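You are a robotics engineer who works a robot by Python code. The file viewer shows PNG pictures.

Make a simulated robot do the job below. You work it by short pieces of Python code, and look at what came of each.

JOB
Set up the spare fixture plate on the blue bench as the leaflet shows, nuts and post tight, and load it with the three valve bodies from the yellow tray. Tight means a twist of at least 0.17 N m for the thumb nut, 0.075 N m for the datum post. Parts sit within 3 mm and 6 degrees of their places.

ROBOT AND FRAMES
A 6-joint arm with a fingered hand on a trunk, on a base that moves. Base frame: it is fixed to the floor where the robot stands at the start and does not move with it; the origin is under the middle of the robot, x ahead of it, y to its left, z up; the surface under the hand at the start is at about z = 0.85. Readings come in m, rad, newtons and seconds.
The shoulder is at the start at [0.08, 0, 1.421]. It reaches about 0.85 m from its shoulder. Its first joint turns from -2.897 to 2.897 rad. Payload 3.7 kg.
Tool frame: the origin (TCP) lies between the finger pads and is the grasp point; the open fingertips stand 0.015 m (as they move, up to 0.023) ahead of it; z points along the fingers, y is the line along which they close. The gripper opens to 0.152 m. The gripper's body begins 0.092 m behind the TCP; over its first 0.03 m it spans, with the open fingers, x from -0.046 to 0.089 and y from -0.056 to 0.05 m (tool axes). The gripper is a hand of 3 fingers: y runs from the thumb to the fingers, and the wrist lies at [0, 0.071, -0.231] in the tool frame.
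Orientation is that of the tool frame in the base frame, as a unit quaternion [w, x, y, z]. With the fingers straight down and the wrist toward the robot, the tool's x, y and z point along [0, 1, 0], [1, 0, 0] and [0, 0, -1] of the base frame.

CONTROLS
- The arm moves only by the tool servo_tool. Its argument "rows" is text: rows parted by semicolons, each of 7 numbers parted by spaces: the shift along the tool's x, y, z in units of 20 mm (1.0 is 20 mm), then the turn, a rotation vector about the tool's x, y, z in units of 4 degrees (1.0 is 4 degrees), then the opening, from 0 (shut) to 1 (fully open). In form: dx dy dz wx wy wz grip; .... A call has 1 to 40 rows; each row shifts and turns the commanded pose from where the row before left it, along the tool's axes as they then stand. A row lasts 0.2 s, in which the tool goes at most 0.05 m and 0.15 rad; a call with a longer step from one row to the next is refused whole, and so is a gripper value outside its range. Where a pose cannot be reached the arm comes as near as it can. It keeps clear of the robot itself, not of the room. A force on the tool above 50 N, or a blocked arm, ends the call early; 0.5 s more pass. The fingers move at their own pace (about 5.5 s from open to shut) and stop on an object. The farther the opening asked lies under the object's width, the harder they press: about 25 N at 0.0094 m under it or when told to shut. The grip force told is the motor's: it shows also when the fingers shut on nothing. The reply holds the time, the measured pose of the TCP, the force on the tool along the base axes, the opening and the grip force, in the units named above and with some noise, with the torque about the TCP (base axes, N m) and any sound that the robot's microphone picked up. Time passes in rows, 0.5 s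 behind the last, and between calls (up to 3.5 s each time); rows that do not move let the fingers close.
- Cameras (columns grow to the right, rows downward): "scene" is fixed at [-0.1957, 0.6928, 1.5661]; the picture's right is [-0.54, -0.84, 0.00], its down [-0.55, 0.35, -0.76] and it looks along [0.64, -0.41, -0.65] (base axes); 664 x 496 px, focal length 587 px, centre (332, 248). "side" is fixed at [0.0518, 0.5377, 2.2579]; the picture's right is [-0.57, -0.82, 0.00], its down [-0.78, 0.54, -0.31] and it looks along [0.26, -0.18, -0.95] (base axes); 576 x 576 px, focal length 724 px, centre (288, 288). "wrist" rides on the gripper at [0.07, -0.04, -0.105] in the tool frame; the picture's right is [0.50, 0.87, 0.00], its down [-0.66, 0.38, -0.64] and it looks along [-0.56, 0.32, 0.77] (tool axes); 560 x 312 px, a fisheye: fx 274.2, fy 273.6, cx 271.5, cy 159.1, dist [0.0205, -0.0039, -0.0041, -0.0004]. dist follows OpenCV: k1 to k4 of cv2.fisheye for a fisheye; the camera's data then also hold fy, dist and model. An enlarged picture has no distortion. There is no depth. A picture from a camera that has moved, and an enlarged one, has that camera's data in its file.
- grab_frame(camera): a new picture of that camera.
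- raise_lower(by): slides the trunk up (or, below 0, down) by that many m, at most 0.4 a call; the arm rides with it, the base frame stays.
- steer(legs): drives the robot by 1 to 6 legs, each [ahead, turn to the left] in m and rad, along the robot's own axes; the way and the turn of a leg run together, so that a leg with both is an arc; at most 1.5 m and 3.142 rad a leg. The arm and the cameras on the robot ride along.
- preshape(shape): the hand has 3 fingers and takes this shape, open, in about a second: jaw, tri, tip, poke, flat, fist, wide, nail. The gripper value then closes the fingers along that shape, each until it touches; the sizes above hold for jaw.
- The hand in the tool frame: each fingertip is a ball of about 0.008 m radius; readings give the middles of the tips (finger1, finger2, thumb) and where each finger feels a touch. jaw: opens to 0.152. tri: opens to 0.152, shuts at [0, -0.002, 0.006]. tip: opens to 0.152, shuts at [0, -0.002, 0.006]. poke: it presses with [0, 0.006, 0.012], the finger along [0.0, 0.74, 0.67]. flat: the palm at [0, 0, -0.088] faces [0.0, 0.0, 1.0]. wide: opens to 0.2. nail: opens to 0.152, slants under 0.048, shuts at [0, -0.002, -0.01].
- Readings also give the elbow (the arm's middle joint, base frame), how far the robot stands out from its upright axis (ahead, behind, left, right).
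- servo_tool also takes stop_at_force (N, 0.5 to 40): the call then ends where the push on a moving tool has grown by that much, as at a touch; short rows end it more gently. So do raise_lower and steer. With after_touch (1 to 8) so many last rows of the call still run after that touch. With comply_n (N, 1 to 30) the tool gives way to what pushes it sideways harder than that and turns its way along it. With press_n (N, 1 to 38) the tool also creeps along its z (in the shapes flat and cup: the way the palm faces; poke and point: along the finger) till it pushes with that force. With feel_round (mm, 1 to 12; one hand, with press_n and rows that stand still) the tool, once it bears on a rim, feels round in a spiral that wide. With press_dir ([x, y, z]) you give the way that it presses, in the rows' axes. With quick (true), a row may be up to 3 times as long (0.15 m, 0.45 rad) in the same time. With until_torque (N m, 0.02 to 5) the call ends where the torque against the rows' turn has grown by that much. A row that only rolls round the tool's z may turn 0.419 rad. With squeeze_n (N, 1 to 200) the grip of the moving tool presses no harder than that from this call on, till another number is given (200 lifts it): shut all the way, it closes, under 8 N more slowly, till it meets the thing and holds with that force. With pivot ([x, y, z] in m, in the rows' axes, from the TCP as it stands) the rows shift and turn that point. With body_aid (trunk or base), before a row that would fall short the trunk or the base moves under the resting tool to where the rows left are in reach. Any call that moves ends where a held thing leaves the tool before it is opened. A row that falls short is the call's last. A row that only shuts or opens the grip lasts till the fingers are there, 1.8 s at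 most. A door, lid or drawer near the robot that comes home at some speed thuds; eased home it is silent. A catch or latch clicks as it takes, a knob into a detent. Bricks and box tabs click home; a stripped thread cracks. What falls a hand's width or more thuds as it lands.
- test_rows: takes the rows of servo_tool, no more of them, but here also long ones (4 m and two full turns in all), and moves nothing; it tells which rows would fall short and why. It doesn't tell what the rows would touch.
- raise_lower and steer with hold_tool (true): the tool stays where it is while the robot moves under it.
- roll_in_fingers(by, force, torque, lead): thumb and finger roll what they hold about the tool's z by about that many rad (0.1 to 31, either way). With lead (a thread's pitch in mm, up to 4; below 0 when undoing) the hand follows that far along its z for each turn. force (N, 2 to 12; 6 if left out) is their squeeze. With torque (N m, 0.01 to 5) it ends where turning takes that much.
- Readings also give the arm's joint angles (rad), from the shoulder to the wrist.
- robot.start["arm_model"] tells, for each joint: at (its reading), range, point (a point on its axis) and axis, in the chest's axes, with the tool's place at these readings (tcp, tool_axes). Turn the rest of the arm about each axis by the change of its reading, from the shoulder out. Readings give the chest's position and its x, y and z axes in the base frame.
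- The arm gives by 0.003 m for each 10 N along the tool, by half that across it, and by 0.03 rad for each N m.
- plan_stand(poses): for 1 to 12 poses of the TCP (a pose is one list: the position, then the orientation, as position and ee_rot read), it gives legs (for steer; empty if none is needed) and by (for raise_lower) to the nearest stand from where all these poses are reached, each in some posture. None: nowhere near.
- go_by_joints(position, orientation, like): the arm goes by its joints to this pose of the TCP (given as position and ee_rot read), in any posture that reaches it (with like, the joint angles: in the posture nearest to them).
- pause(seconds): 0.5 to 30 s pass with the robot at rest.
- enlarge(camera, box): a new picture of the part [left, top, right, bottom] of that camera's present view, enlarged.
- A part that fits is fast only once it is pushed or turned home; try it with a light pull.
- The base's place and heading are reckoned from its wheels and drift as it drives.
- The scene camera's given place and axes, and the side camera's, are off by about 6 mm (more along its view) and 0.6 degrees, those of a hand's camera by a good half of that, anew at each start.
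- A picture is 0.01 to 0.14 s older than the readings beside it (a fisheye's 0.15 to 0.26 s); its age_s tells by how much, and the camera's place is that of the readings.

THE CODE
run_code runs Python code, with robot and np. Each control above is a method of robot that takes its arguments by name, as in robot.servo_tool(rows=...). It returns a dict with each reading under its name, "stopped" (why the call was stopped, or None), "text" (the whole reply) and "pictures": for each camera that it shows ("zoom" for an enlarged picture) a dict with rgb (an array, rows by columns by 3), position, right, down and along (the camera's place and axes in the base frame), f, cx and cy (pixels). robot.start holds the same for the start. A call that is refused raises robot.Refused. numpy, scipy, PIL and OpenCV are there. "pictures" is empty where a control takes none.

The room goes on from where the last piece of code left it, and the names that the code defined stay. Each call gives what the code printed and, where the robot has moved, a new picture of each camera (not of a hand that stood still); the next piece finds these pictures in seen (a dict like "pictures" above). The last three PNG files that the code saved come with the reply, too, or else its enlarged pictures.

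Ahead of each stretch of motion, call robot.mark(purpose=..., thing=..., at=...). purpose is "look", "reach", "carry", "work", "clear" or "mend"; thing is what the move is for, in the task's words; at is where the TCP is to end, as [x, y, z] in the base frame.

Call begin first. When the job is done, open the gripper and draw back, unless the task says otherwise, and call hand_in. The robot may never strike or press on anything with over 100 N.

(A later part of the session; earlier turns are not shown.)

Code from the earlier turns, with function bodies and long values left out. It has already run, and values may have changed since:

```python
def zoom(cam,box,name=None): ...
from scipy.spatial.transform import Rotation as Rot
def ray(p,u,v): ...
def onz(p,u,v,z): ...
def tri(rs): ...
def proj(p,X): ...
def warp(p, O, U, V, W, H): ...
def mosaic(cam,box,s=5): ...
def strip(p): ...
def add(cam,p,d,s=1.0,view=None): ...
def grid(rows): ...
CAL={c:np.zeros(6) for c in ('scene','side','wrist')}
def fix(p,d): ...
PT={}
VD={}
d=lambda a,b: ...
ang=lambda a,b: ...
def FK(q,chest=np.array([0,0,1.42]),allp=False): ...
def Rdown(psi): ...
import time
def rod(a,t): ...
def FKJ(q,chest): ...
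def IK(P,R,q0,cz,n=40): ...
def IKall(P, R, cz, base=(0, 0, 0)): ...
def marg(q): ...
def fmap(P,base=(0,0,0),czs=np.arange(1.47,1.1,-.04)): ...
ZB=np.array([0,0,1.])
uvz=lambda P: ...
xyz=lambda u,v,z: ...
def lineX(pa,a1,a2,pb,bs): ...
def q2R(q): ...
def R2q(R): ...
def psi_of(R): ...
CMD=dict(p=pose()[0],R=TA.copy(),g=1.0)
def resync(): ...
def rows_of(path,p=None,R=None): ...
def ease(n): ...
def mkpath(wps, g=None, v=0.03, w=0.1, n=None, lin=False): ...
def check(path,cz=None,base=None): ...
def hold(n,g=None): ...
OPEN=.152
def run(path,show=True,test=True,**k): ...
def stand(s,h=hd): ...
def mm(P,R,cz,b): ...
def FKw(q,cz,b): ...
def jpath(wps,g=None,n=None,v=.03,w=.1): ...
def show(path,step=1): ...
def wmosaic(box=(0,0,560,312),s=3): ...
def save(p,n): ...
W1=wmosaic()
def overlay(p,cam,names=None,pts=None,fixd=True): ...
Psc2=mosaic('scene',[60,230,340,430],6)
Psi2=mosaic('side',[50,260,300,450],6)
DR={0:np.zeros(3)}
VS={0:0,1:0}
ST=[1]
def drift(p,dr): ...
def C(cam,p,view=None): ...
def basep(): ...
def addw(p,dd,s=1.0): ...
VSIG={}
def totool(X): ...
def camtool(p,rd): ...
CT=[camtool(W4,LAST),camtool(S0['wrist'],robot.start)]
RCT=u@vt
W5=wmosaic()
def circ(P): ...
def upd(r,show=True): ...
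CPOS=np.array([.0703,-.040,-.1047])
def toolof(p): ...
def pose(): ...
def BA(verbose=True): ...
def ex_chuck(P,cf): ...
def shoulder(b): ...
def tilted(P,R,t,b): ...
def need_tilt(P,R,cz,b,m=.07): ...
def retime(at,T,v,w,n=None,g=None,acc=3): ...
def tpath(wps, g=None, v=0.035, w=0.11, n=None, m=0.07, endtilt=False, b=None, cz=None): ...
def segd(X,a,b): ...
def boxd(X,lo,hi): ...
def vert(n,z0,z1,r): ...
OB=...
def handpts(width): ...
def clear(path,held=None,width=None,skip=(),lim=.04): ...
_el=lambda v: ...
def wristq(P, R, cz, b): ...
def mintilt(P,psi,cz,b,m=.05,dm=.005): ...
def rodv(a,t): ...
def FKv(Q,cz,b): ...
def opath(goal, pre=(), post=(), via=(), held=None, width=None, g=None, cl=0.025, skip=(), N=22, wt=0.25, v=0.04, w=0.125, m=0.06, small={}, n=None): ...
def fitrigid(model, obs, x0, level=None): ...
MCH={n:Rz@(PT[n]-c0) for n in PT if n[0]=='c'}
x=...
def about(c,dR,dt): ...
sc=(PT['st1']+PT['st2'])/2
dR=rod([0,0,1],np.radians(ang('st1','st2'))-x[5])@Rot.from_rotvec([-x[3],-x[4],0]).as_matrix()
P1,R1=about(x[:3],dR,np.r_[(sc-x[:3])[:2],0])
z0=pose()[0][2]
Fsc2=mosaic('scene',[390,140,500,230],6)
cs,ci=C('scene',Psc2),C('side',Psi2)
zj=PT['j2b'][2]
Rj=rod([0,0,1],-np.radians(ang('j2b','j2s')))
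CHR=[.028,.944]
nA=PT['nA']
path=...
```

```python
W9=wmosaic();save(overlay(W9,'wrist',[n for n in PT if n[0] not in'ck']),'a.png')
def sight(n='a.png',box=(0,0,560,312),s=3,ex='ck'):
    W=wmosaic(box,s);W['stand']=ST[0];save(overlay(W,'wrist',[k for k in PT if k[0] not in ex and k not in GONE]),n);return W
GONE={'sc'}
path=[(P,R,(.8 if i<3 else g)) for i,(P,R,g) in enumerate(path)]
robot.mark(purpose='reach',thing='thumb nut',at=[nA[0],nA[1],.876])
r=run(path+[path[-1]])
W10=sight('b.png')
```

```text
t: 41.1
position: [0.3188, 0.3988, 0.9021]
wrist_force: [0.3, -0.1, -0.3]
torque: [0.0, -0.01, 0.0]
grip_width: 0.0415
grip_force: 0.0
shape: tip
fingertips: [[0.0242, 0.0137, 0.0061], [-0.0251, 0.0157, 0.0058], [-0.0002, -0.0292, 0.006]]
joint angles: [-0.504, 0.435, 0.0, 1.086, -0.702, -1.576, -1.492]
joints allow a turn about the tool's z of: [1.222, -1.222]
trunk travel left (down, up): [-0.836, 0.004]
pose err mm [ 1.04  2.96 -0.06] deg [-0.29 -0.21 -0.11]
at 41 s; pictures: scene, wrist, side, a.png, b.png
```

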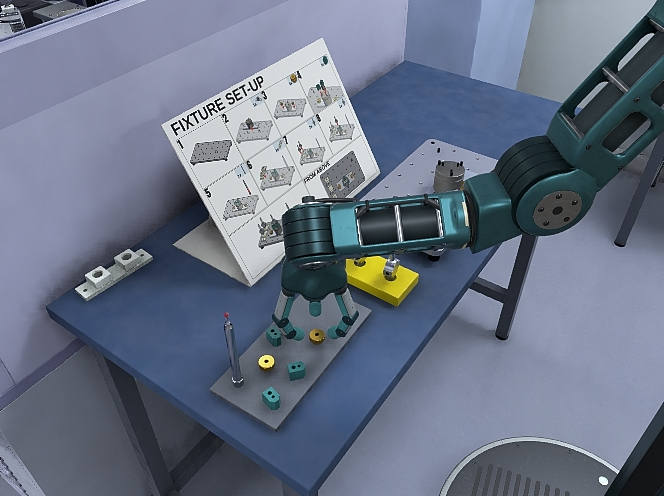

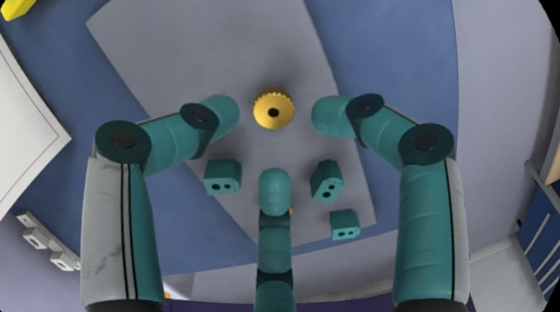

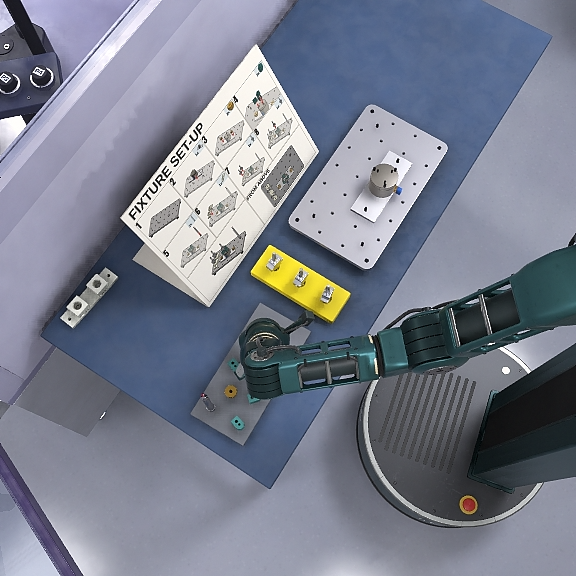

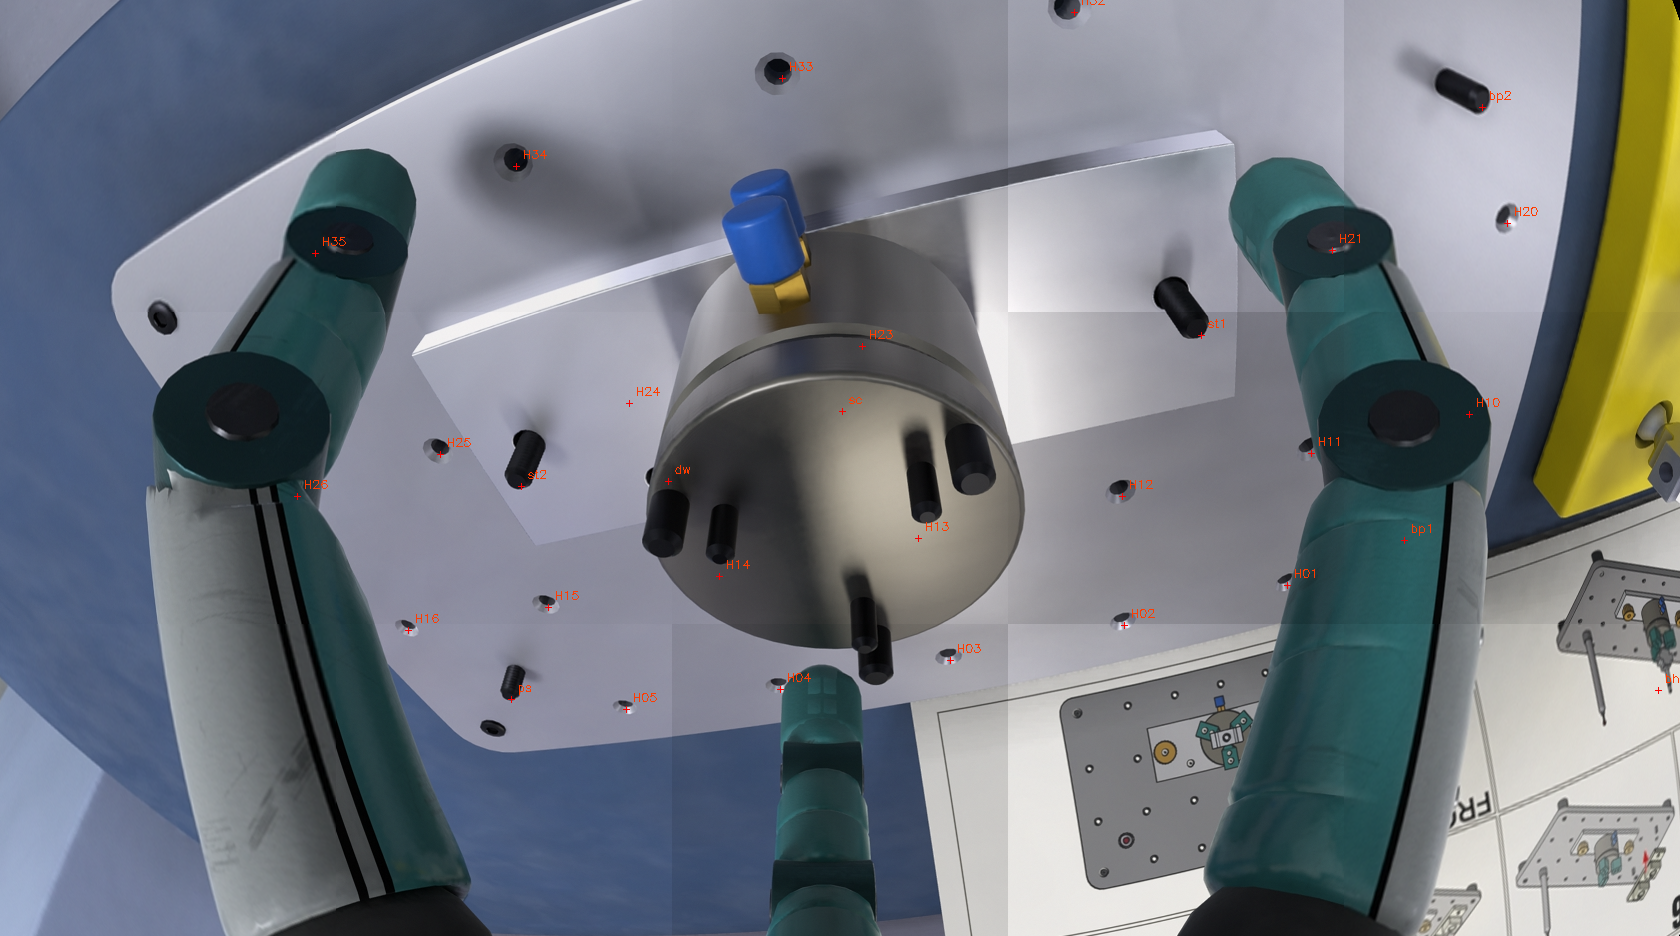

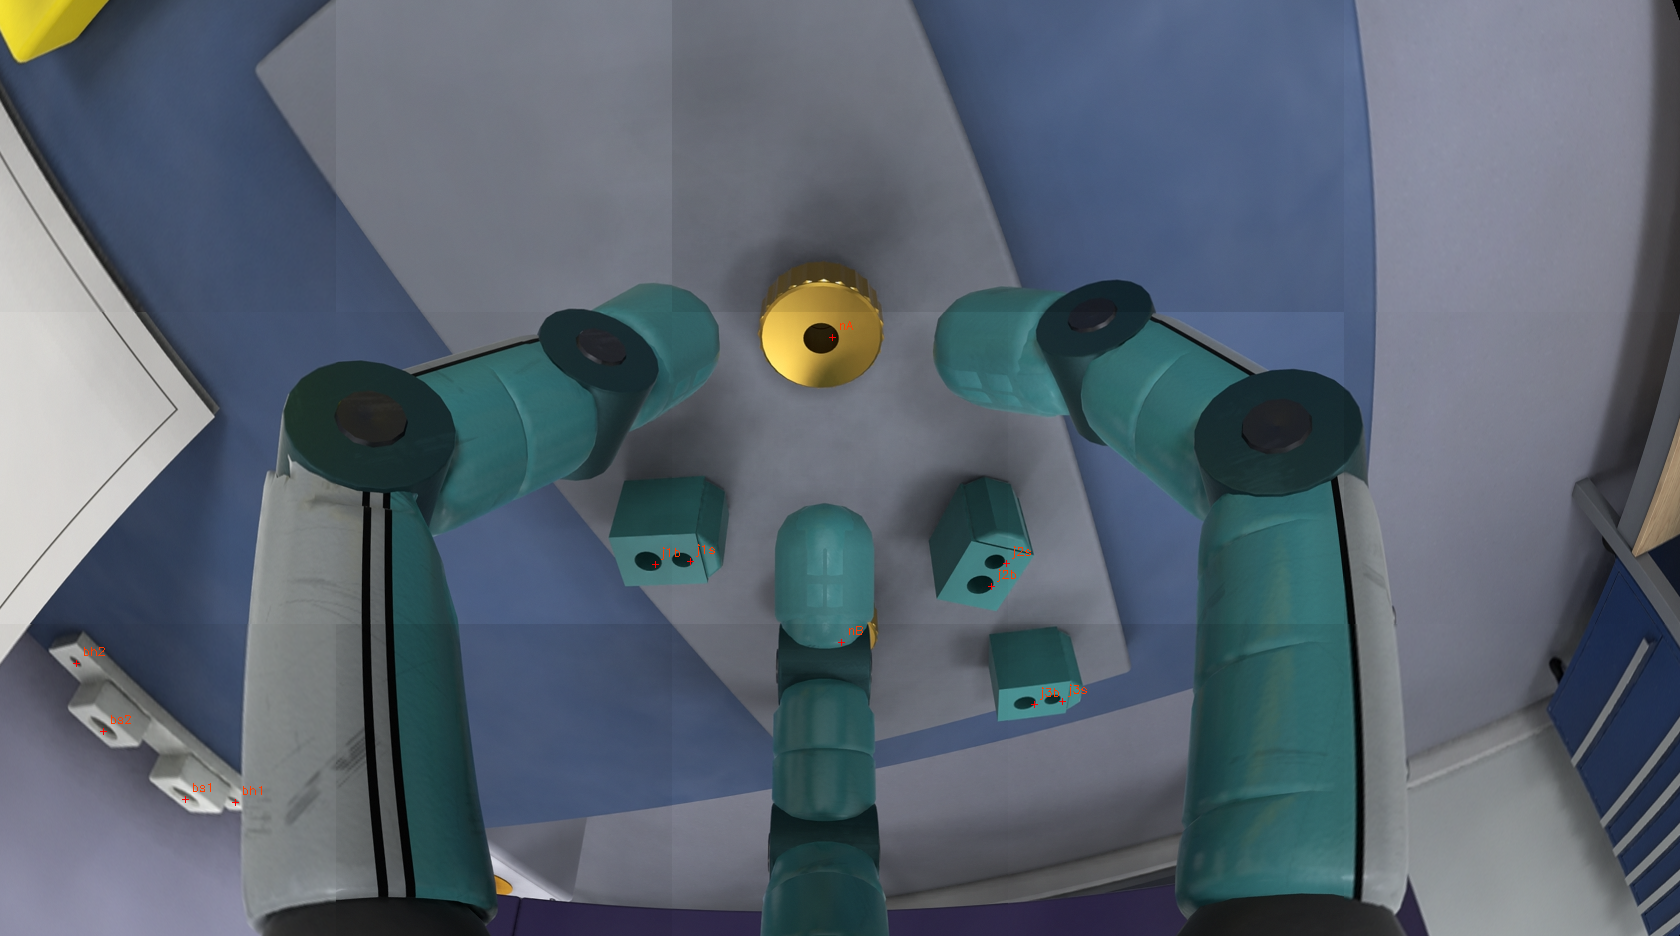

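```python
v9=addw(W9,dict(H33=(777,73.5),H34=(512.5,162),H25=(436,450),H20=(1506.5,218),H12=(1121,491.5),H15=(546.5,604),H16=(406.5,628),H05=(624.5,707),H03=(948.5,656.5),H02=(1123,621)))
addw(W9,dict(st1=(1198.5,330),st2=(516.5,481),ps=(508.5,695),bp2=(1483,103)),2.5)
v10=addw(W10,dict(nA=(821,338),j1b=(648,561),j1s=(682,559.5),j2s=(995,562),j2b=(980,585),j3b=(1024.5,703),j3s=(1053,699.5),bh2=(74.5,660.5)))
for k in VS:
    if k!=2:VSIG[k]=1.7
t0=time.time();BA();print(time.time()-t0)
print({k:v.round(4) for k,v in VD.items()})
def truepose(W):return toolof(drift(fix(W,VD[W['view']]),DR[VS[W['view']]]))
p,R=truepose(W10);print(p,psi_of(R),R[:,2],PT['nA'],pose()[0],d('H10','H16'))
print(np.mean([c[0] for c in CT],0),np.std([c[0] for c in CT],0))
```

```text
wrist 7 rms 0.43 []
wrist 8 rms 0.2 []
ex [0.9 0.5]
{'scene': array([-0.0031, -0.0028,  0.0076, -0.0105, -0.0041,  0.0009]), 'side': array([ 0.0009, -0.0008,  0.0018,  0.0022, -0.    ,  0.0041]), 'wrist': array([-0.002 ,  0.0004,  0.0008,  0.0005, -0.    , -0.0043])}
vd {7: array([ 0.0003,  0.0002,  0.0003, -0.002 , -0.0004,  0.0013]), 8: array([ 0.0004,  0.0005, -0.0011, -0.0003,  0.0014, -0.002 ])}
drift {0: array([0., 0., 0.]), 1: array([-0.0015,  0.002 , -0.0041]), 2: array([-0.0011,  0.001 , -0.0042])}
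1.577362298965454
{0: array([-0.0005,  0.    ,  0.0003,  0.0013, -0.    , -0.0004]), 1: array([ 0.0003, -0.0001, -0.0005,  0.001 , -0.0004, -0.0013]), 2: array([-0.0052,  0.0029, -0.0019,  0.0033,  0.0031,  0.0007]), 3: array([-0.0002, -0.0001,  0.0006, -0.0003, -0.0001,  0.0032]), 4: array([ 0.0002, -0.0002, -0.0002,  0.0011,  0.0017, -0.0016]), 5: array([ 0.0005, -0.0003,  0.0002,  0.0008,  0.    , -0.0005]), 6: array([-0.0006, -0.0003, -0.    , -0.0009, -0.0007,  0.0006]), 7: array([ 0.0003,  0.0002,  0.0003, -0.002 , -0.0004,  0.0013]), 8: array([ 0.0004,  0.0005, -0.0011, -0.0003,  0.0014, -0.002 ])}
[0.3218 0.3994 0.9039] 150.07656805183726 [ 0.0039 -0.0048 -1.    ] [0.3222 0.3974 0.8745] [0.3224 0.3997 0.9027] 0.30000875492971224
[ 0.07   -0.0399 -0.1045] [0.0012 0.0013 0.0007]
at 41 s; pictures: none, as the robot has not moved
```

```python
def setcmd(W):CMD['p'],CMD['R']=truepose(W)
setcmd(W10);nA=PT['nA']
G=nA+[0,0,.0015]
path=mkpath([(G+[0,0,.016],Rdown(150)),(G,Rdown(150))],n=5,g=.036/OPEN)
r=run(path+[path[-1]]+[(G,Rdown(150),.018/OPEN)]*2)
W11=sight('a.png',(170,50,380,220),5)
S1=mosaic('scene',[270,290,370,365],6);save(S1,'b.png')
```

```text
t: 43.8
position: [0.3202, 0.3979, 0.8748]
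wrist_force: [-0.2, 0.5, 3.3]
mean force: [0.03, -0.39, 4.06]
torque: [-0.02, -0.05, 0.0]
grip_width: 0.0226
grip_force: 13.8
shape: tip
fingertips: [[0.0151, 0.0092, 0.005], [-0.0156, 0.0093, 0.0047], [0.0006, -0.0167, 0.0052]]
touch: [[0.0103, 0.0072, 0.0055], [-0.0102, 0.0076, 0.0061], [0.0001, -0.0107, 0.0063]]
joint angles: [-0.496, 0.457, 0.0, 0.939, -0.696, -1.475, -1.419]
joints allow a turn about the tool's z of: [0.698, -1.222]
trunk travel left (down, up): [-0.836, 0.004]
pose err mm [ 0.81 -0.13 -1.89] deg [-0.06  0.24  0.08]
at 44 s; pictures: scene, wrist, side, a.png, b.png
```

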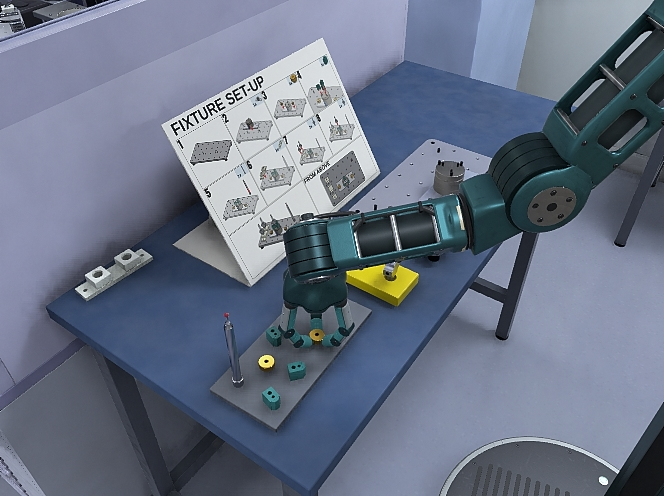

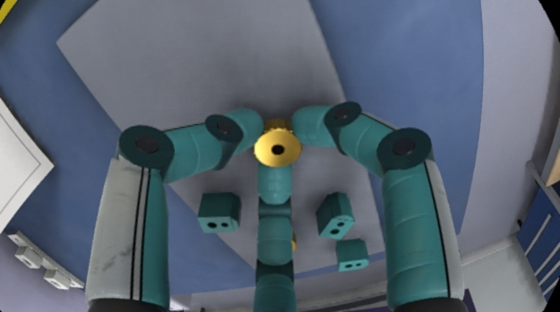

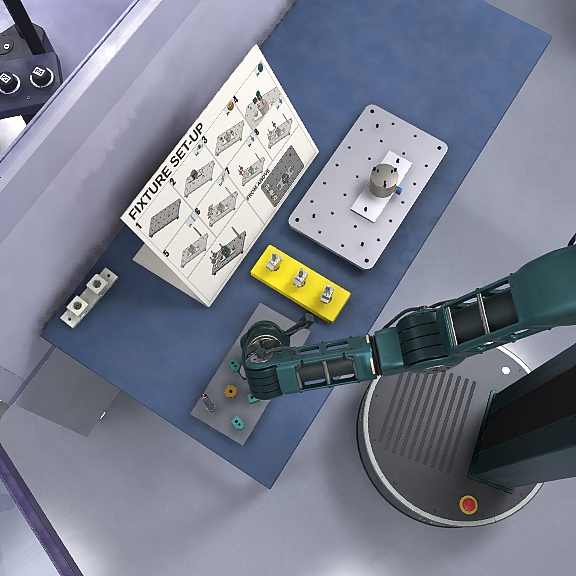

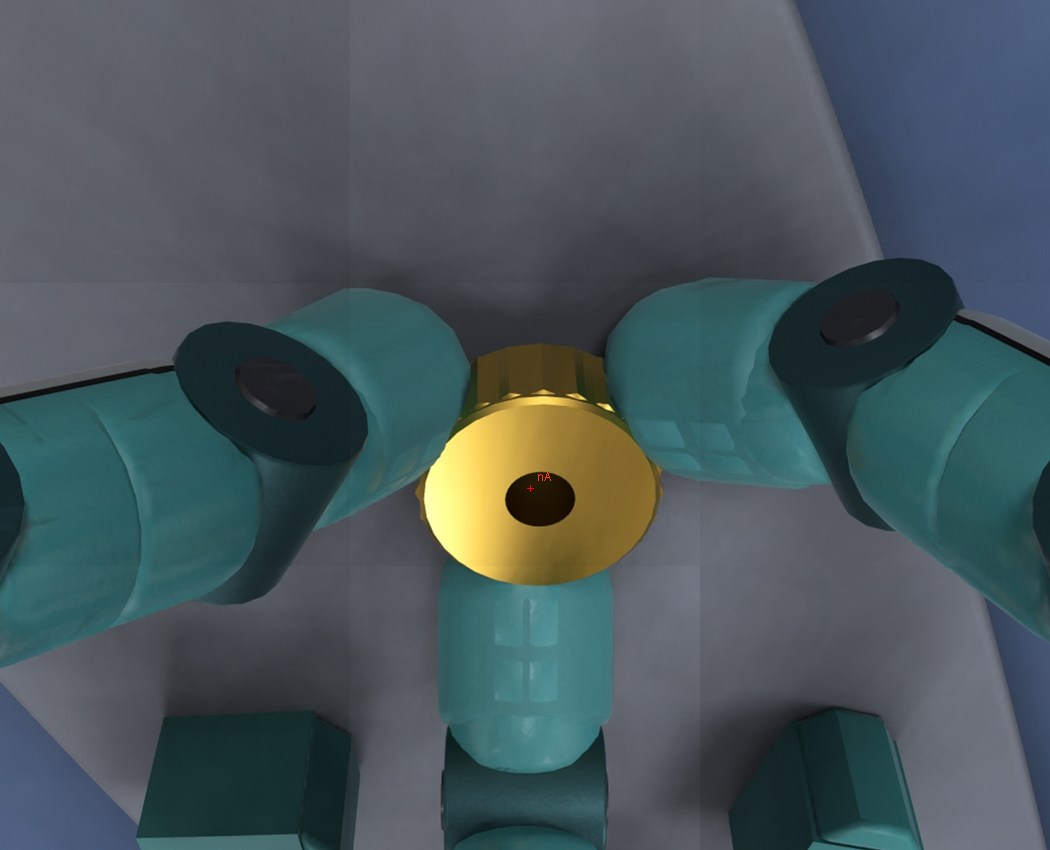

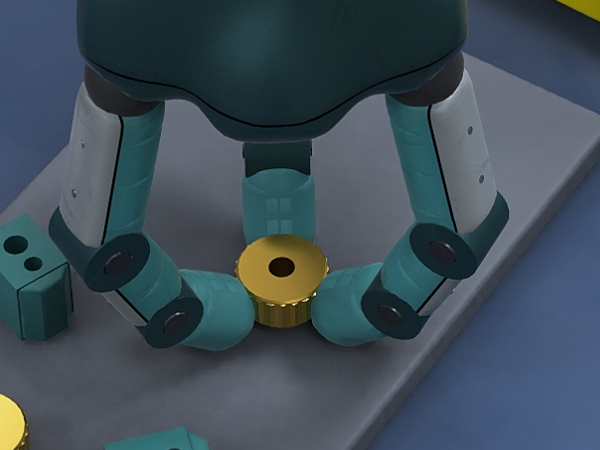

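```python
def camT(W):
    q=dict(W);q['position']=CPOS;q['right'],q['down'],q['along']=RCT.T;return fix(q,CAL['wrist'])
def onx(W,uv,x):
    o,dd=ray(camT(W),*uv);return o+dd*(x-o[0])/dd[0]
raw=robot.grab_frame(camera='wrist')['pictures']['wrist']
for W,w_,a,b in[(W9,.148,(350,239),(242,408)),(W1,.084,(484,301),(263,409)),(W5,.05,(581,346),(339,412)),(W10,.0415,(601,346),(371,417)),(raw,.0226,(225.4,127.4),(148,144))]:
    print(w_,onx(W,a,.011),onx(W,b,.012))
p,R=pose();cs=C('scene',S1)
def toolcam(c,p,R):
    q=dict(c);q['position']=R.T@(c['position']-p)
    for k in('right','down','along'):q[k]=R.T@c[k]
    return q
ct=toolcam(cs,p,R)
print(tri([ray(ct,399,321),ray(camT(W11),860,317)]),tri([ray(ct,441,250),ray(camT(raw),403,146)]),tri([ray(ct,282,267),ray(camT(W11),540,498.5)]))
```

```text
0.148 [ 0.011  -0.0733 -0.0193] [ 0.012  -0.0683 -0.0526]
0.084 [ 0.011  -0.0542 -0.0197] [ 0.012  -0.0665 -0.0516]
0.05 [ 0.011  -0.0409 -0.02  ] [ 0.012  -0.0601 -0.0479]
0.0415 [ 0.011  -0.0386 -0.0182] [ 0.012  -0.0571 -0.0468]
0.0226 [ 0.011  -0.0281 -0.0186] [ 0.012  -0.05   -0.0446]
(array([0.0301, 0.0177, 0.0027]), [0.0007, 0.0007]) (array([ 0.0421,  0.0259, -0.0324]), [0.0029, 0.0029]) (array([ 0.0004,  0.0017, -0.0014]), [0.0001, 0.0001])
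at 44 s; pictures: none, as the robot has not moved
```

```python
def onf(W,uv,x):
    o,dd=ray(camT(W),*uv);n=np.array([.5,-.866,0]);X=o+dd*(x-o@n)/(dd@n);return np.array([X@[.866,.5,0],X[2]])
FG=[]
for W,w_,a,b in[(raw,.0226,(342,113.4),(403,146)),(W10,.0415,(1092,312),(1277,424)),(W5,.05,(1118,305),(1301,420)),(W1,.084,(1216,272),(1378,416)),(W9,.148,(1331,236),(1403,417))]:
    FG.append([w_,*onf(W,a,.011),*onf(W,b,.012)])
FG=np.array(FG);print(FG)
TG=np.array([[0,.018,-.016,.044,-.043],[.0226,.0281,-.0186,.05,-.0446],[.0415,.0386,-.0182,.0571,-.0468],[.084,.0542,-.0197,.0665,-.0516],[.148,.0733,-.0193,.0683,-.0526]])
FG=np.vstack([FG[0]+[-.0226,-.011,0,-.007,0],FG])
def handpts(width):
    r=width/2+.008;S=[]
    for a in(30,150,270):
        e=np.array([np.cos(np.radians(a)),np.sin(np.radians(a)),0]);T=TG if a==270 else FG;k=[np.interp(width,T[:,0],T[:,j]) for j in(1,2,3,4)]
        ch=np.array([[*(e*r+[0,0,.006]),.009],[*(e*k[0]+[0,0,k[1]]),.012],[*(e*k[2]+[0,0,k[3]]),.014],[*(e*.042+[0,0,-.095]),.016]])
        for p,q in zip(ch,ch[1:]):S+=list(np.linspace(p,q,4))
    S+=[[0,0,-.12,.05],[0,.02,-.17,.042],[0,.045,-.2,.042],[0,.071,-.231,.045],[.076,-.044,-.112,.018]]
    return np.array(S)
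OB.pop('nA');GONE|={'nA'}
NUT=np.array([[0,0,.003,.012]])
s2=PT['st2'];print(s2)
path=opath((s2+[0,0,.045],Rdown(112)),pre=[(CMD['p']+[0,0,.025],Rdown(150))],post=[(s2+[0,0,.022],Rdown(112))],via=[(xyz(.46,.07,1.0),Rdown(135)),(xyz(.46,-.19,1.0),Rdown(118))],held=NUT,skip=('st2',))
show(path,2);clear(path,NUT)
for psi in range(52,173,10):
    print(psi,end=' ');clear([(np.r_[s2[:2],.9035],Rdown(psi),.03/OPEN)],skip=('st2','table'))
```

```text
[[ 0.0226  0.0361 -0.0142  0.0498 -0.0448]
 [ 0.0415  0.0454 -0.0144  0.0565 -0.0468]
 [ 0.05    0.0488 -0.0153  0.0587 -0.0476]
 [ 0.084   0.062  -0.0174  0.0655 -0.0512]
 [ 0.148   0.0775 -0.0201  0.0675 -0.0526]]
[ 0.5197 -0.0698  0.9011]
[0.449 0.245 0.884] psi 150 tilt 0 0.5
[0.456 0.217 0.92 ] psi 147 tilt 0 0.37
[0.468 0.155 0.96 ] psi 141 tilt 0 0.26
[0.472 0.088 0.993] psi 136 tilt 1 0.18
[0.469 0.013 1.   ] psi 130 tilt 0 0.2
[ 0.466 -0.062  0.998] psi 125 tilt 0 0.27
[ 0.462 -0.137  0.994] psi 121 tilt 0 0.36
[ 0.459 -0.212  0.988] psi 116 tilt 0 0.46
[ 0.454 -0.262  0.951] psi 112 tilt 0 0.62
[ 0.454 -0.262  0.923] psi 112 tilt 0 0.71
clearance {'nB': (0.035, 0, 15), 'j1': (0.016, 0, 15), 'j2': (0.023, 0, 15), 'table': (0.013, 0, 0), 'valves': (0.023, 6, 24), 'chuck': (0.017, 17, 3), 'st2': (0.005, 18, 41)}
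52 clearance {'chuck': (-0.013, 0, 6)}
62 clearance {'chuck': (-0.013, 0, 6)}
72 clearance {'chuck': (-0.013, 0, 6)}
82 clearance {'chuck': (-0.007, 0, 6)}
92 clearance {'chuck': (-0.001, 0, 0)}
102 clearance {'chuck': (-0.001, 0, 0)}
112 clearance {'chuck': (-0.001, 0, 0)}
122 clearance {'chuck': (-0.001, 0, 0)}
132 clearance {'chuck': (-0.001, 0, 0)}
142 clearance {'chuck': (-0.007, 0, 18)}
152 clearance {'chuck': (-0.013, 0, 18)}
162 clearance {'chuck': (-0.013, 0, 18)}
172 clearance {'chuck': (-0.013, 0, 18)}
at 44 s; pictures: none, as the robot has not moved
```

```python
robot.mark(purpose='carry',thing='thumb nut',at=[s2[0],s2[1],.915])
r=run(path+[path[-1]])
W12=sight('a.png')
S1=mosaic('scene',[410,130,510,205],6);save(overlay(S1,'scene',['st2','st1']),'b.png')
```

```text
t: 48.3
position: [0.5213, -0.0688, 0.9208]
wrist_force: [0.1, -0.5, -1.4]
torque: [-0.01, -0.01, 0.05]
grip_width: 0.0221
grip_force: 11.2
shape: tip
fingertips: [[0.0151, 0.0092, 0.005], [-0.0156, 0.0093, 0.0047], [0.0006, -0.0167, 0.0052]]
touch: [[0.0097, 0.0074, 0.0047], [-0.0101, 0.007, 0.0052], [-0.0002, -0.0116, 0.0052]]
joint angles: [0.724, 0.41, 0.0, 1.201, -0.625, -1.29, -1.997]
joints allow a turn about the tool's z of: [1.222, -0.698]
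trunk travel left (down, up): [-0.836, 0.004]
pose err mm [ 1.64 -0.14 -2.15] deg [0.07 0.11 0.26]
at 48 s; pictures: scene, wrist, side, a.png, b.png
```

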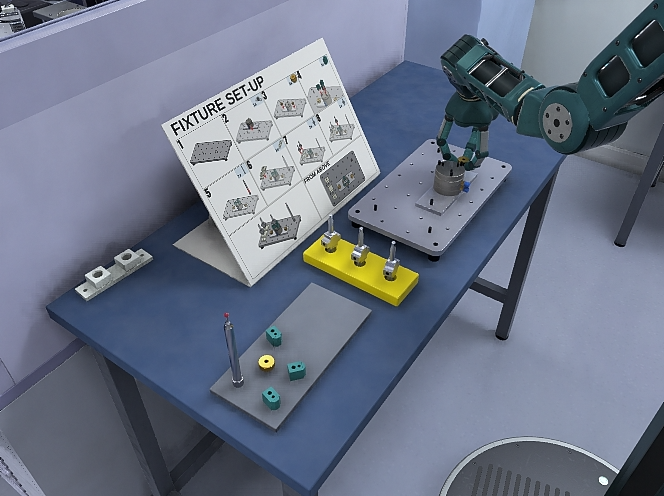

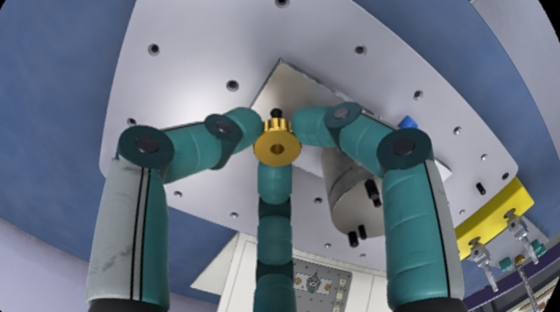

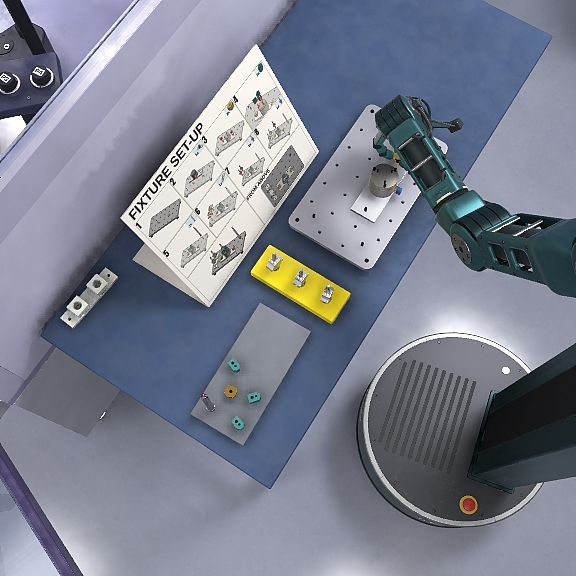

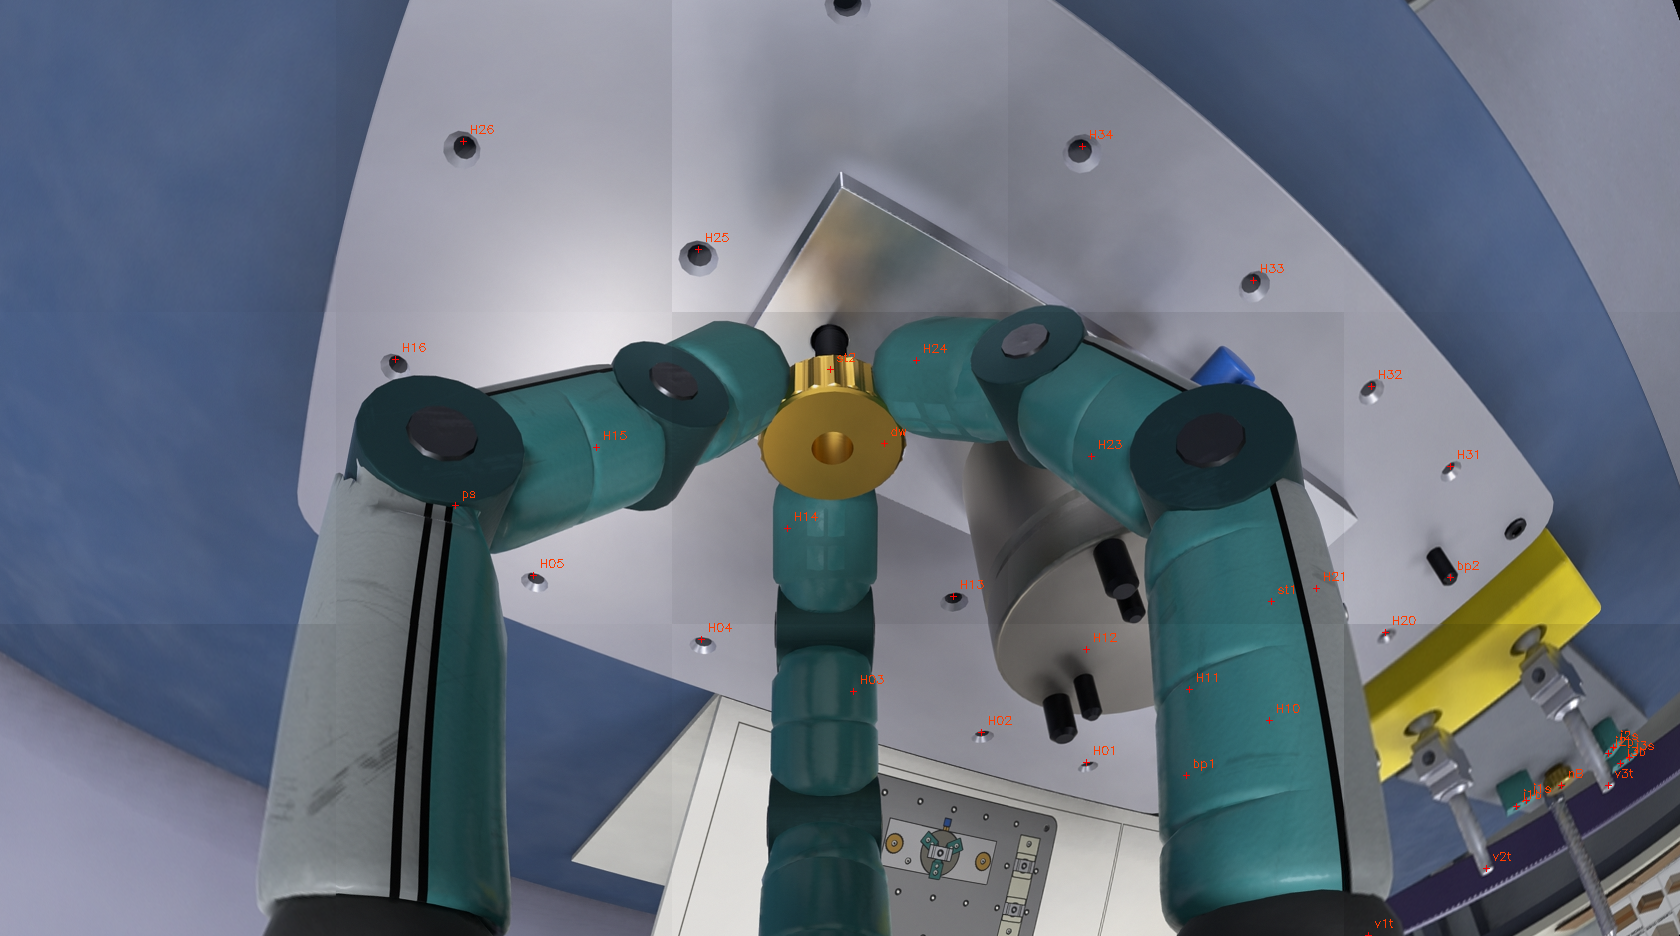

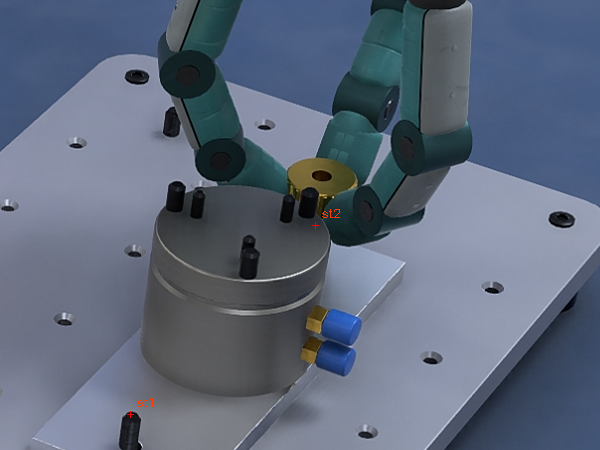

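```python
_addw=addw
def addw(p,dd,s=1.0):
    v=_addw(p,dd,s);VSIG.setdefault(v,1.7);return v
v=addw(W12,dict(H26=(461.5,149),H25=(698.5,258),H16=(394.5,365.5),H34=(1082,153.5),H33=(1254,286),H32=(1371.5,391),H31=(1451,471),H05=(534.5,581.5),H04=(703,644.5),H13=(954,601.5),H02=(982.5,736),H01=(1087.5,766.5)))
BA()
X,e=tri([ray(C('scene',S1),322,175.5),ray(C('wrist',W12,v),832.5,448)]);p,R=truepose(W12)
print(X,e,PT['st2'],(X-PT['st2'])*1000,p,R[:,2],R.T@(X-p))
```

```text
wrist 8 rms 0.2 []
wrist 9 rms 0.31 []
ex [1.1 0.6]
{'scene': array([-0.0032, -0.0029,  0.0081, -0.0104, -0.0042,  0.0006]), 'side': array([ 0.0003, -0.0006,  0.0025,  0.0024,  0.0002,  0.0037]), 'wrist': array([-0.0018,  0.0004,  0.0007,  0.0004,  0.0001, -0.0046])}
vd {8: array([ 0.0003,  0.0006, -0.0011, -0.0003,  0.0017, -0.0022]), 9: array([ 0.0001, -0.0007,  0.0001,  0.001 , -0.0008,  0.0011])}
drift {0: array([0., 0., 0.]), 1: array([-0.0016,  0.0019, -0.0041]), 2: array([-0.0011,  0.0012, -0.0047])}
[ 0.5201 -0.0689  0.9213] [0.0, 0.0] [ 0.5198 -0.0694  0.9015] [ 0.2859  0.5353 19.7988] [ 0.5209 -0.0705  0.9204] [-0.0026  0.0005 -1.    ] [ 0.0001  0.0018 -0.0009]
at 48 s; pictures: none, as the robot has not moved
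```

```python
setcmd(W12)
P1,R1=about(X,Rdown(112)@CMD['R'].T,np.r_[(PT['st2']-X)[:2],0])
path=[(P1-[0,0,z],R1,CMD['g']) for z in(.001,.002,.003,.004,.005,.006,.007,.008,.009)]
r=run(path,stop_at_force=3)
print(P1[2]-pose()[0][2])
W13=sight('a.png',(130,20,420,250),4)
S1=mosaic('scene',[410,130,510,205],6);save(overlay(S1,'scene',['st2','st1']),'b.png')
```

```text
t: 50.6
position: [0.5202, -0.0708, 0.9101]
wrist_force: [-0.1, 0.7, 0.1]
torque: [0.01, 0.01, -0.01]
grip_width: 0.0225
grip_force: 12.2
shape: tip
fingertips: [[0.0151, 0.0092, 0.005], [-0.0156, 0.0093, 0.0047], [0.0006, -0.0167, 0.0052]]
touch: [[0.0105, 0.0074, 0.0045], [-0.0103, 0.0075, 0.0047], [-0.0005, -0.0093, 0.0047]]
joint angles: [0.728, 0.412, 0.0, 1.159, -0.63, -1.255, -1.976]
joints allow a turn about the tool's z of: [1.047, -0.698]
trunk travel left (down, up): [-0.836, 0.004]
pose err mm [-0.28 -0.98 -0.96] deg [0.15 0.15 0.17]
0.009955261208213884
at 51 s; pictures: scene, wrist, side, a.png, b.png
```

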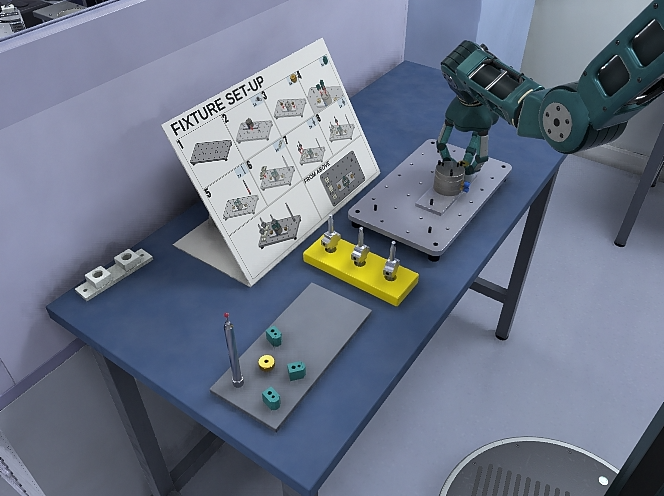

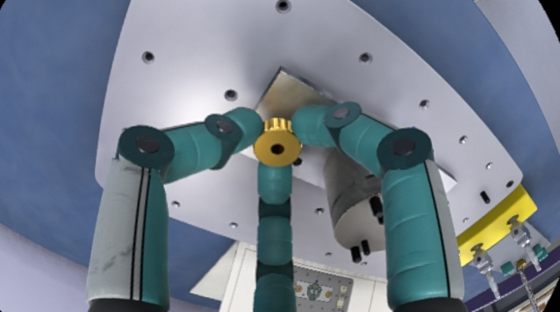

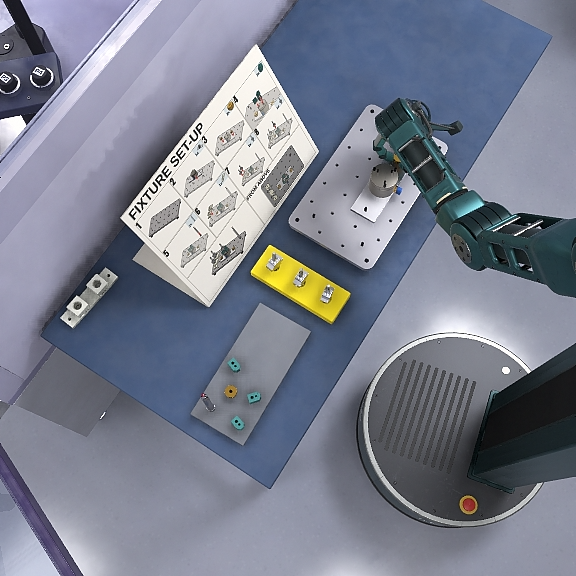

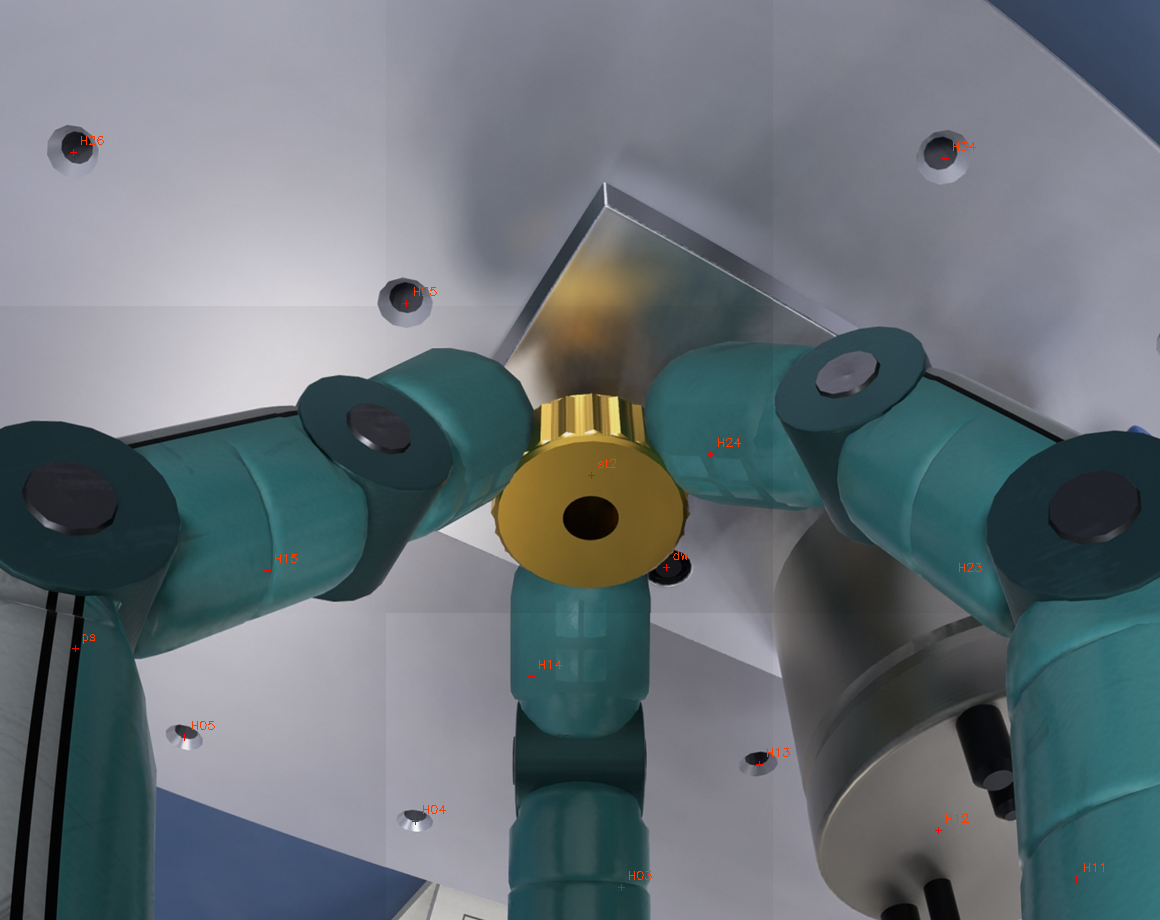

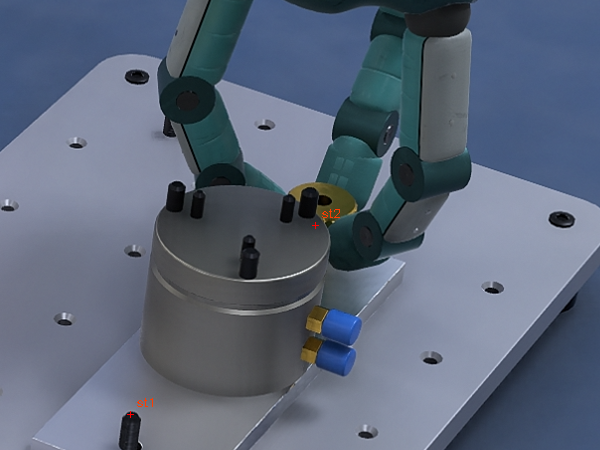

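```python
P2=CMD['p'].copy()
r=run([(P2-[0,0,z],R1,CMD['g']) for z in np.arange(.0007,.0071,.0007)],stop_at_force=2.5)
print(P2[2]-pose()[0][2])
def nutz(S,uv,st):
    X,e=tri([ray(C('scene',S),*uv),(PT[st],ZB)]);return X[2].round(4),e
print(nutz(S1,(323,200),'st2'))
W13=sight('a.png',(130,20,420,250),4)
S1=mosaic('scene',[410,130,510,205],6);save(S1,'b.png')
```

```text
t: 52.6
position: [0.5206, -0.0691, 0.908]
wrist_force: [-0.4, 0.7, 0.5]
torque: [0.02, 0.01, 0.02]
grip_width: 0.0228
grip_force: 12.3
shape: tip
fingertips: [[0.0151, 0.0092, 0.005], [-0.0156, 0.0093, 0.0047], [0.0006, -0.0167, 0.0052]]
touch: [[0.0106, 0.0073, 0.005], [-0.0106, 0.0071, 0.0047], [-0.0001, -0.01, 0.0049]]
joint angles: [0.726, 0.414, 0.0, 1.145, -0.634, -1.246, -1.967]
joints allow a turn about the tool's z of: [1.047, -0.698]
trunk travel left (down, up): [-0.836, 0.004]
stopped in row 7: the force on the tool changed by as much as was asked; the commanded pose now lies on the row's line, as far along as the tool got
pose err mm [-0.23  0.96  3.64] deg [0.14 0.14 0.25]
STOPPED stopped in row 7: the force on the tool changed by as much as was asked; the commanded pose now lies on the row's line, as far along as the tool got
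0.0033570873081955055
(np.float64(0.9117), [0.0006, 0.0006])
at 53 s; pictures: scene, wrist, side, a.png, b.png
```

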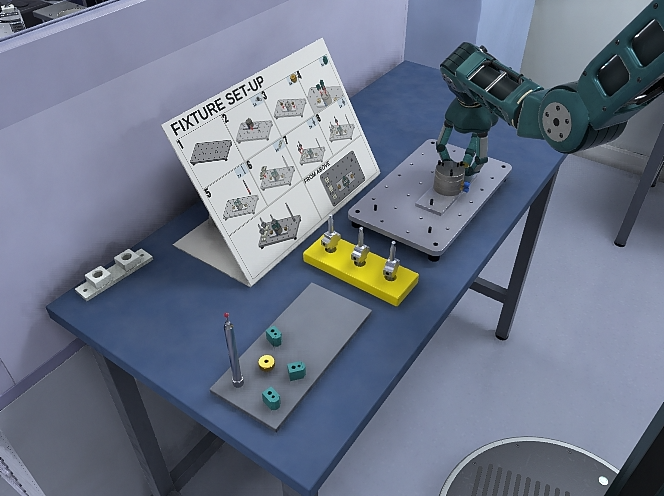

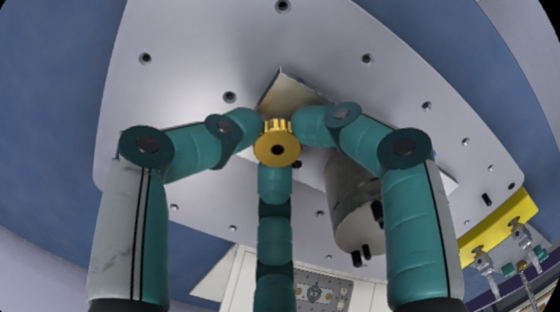

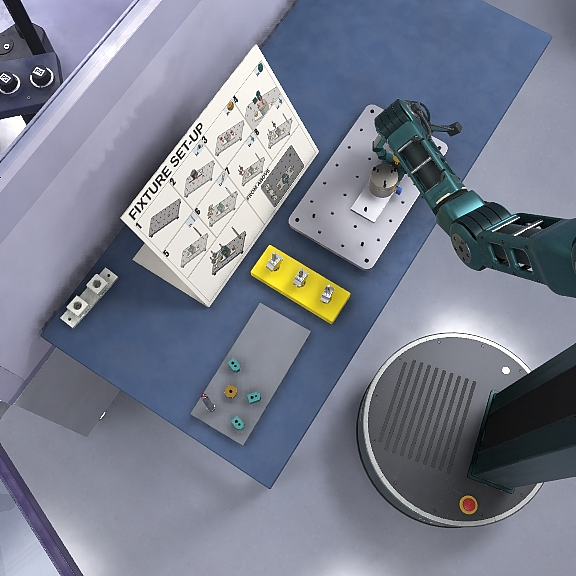

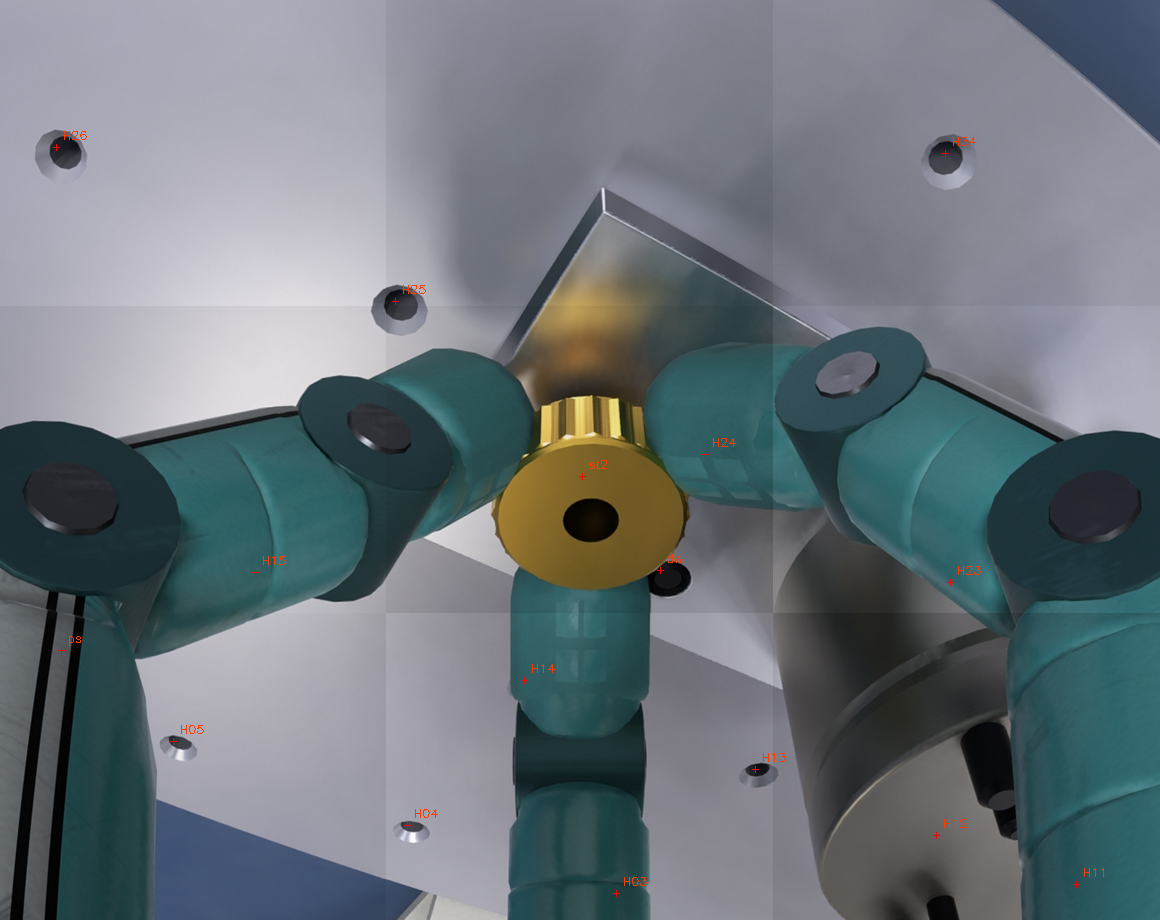

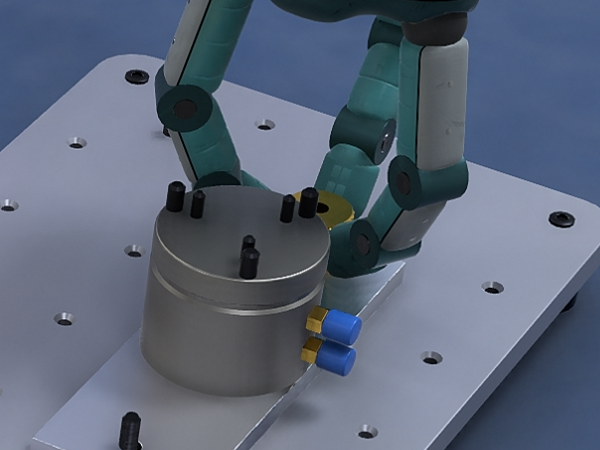

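```python
print(nutz(S1,(320,208),'st2'))
robot.mark(purpose='work',thing='thumb nut',at=[s2[0],s2[1],.905])
r=upd(robot.roll_in_fingers(by=.35,lead=1.0,torque=.2))
W13=sight('a.png',(130,20,420,250),4)
S1=mosaic('scene',[410,130,510,205],6);save(S1,'b.png');print(psi_of(pose()[1]))
```

```text
(np.float64(0.9085), [0.0003, 0.0003])
t: 56.5
position: [0.5196, -0.0703, 0.9078]
wrist_force: [-0.6, 0.4, 0.9]
mean force: [-0.14, 0.22, 0.28]
torque: [-0.02, 0.0, 0.02]
grip_width: 0.0311
grip_force: 0.1
shape: tip
fingertips: [[0.021, 0.0119, 0.005], [-0.0205, 0.0114, 0.0065], [-0.0002, -0.0241, 0.0061]]
joint angles: [0.709, 0.497, 0.0, 1.0, -0.696, -1.424, -1.63]
trunk travel left (down, up): [-0.836, 0.004]
fingers rolled: 0.349
strokes: 1
92.16804196934697
at 57 s; pictures: scene, wrist, side, a.png, b.png
```

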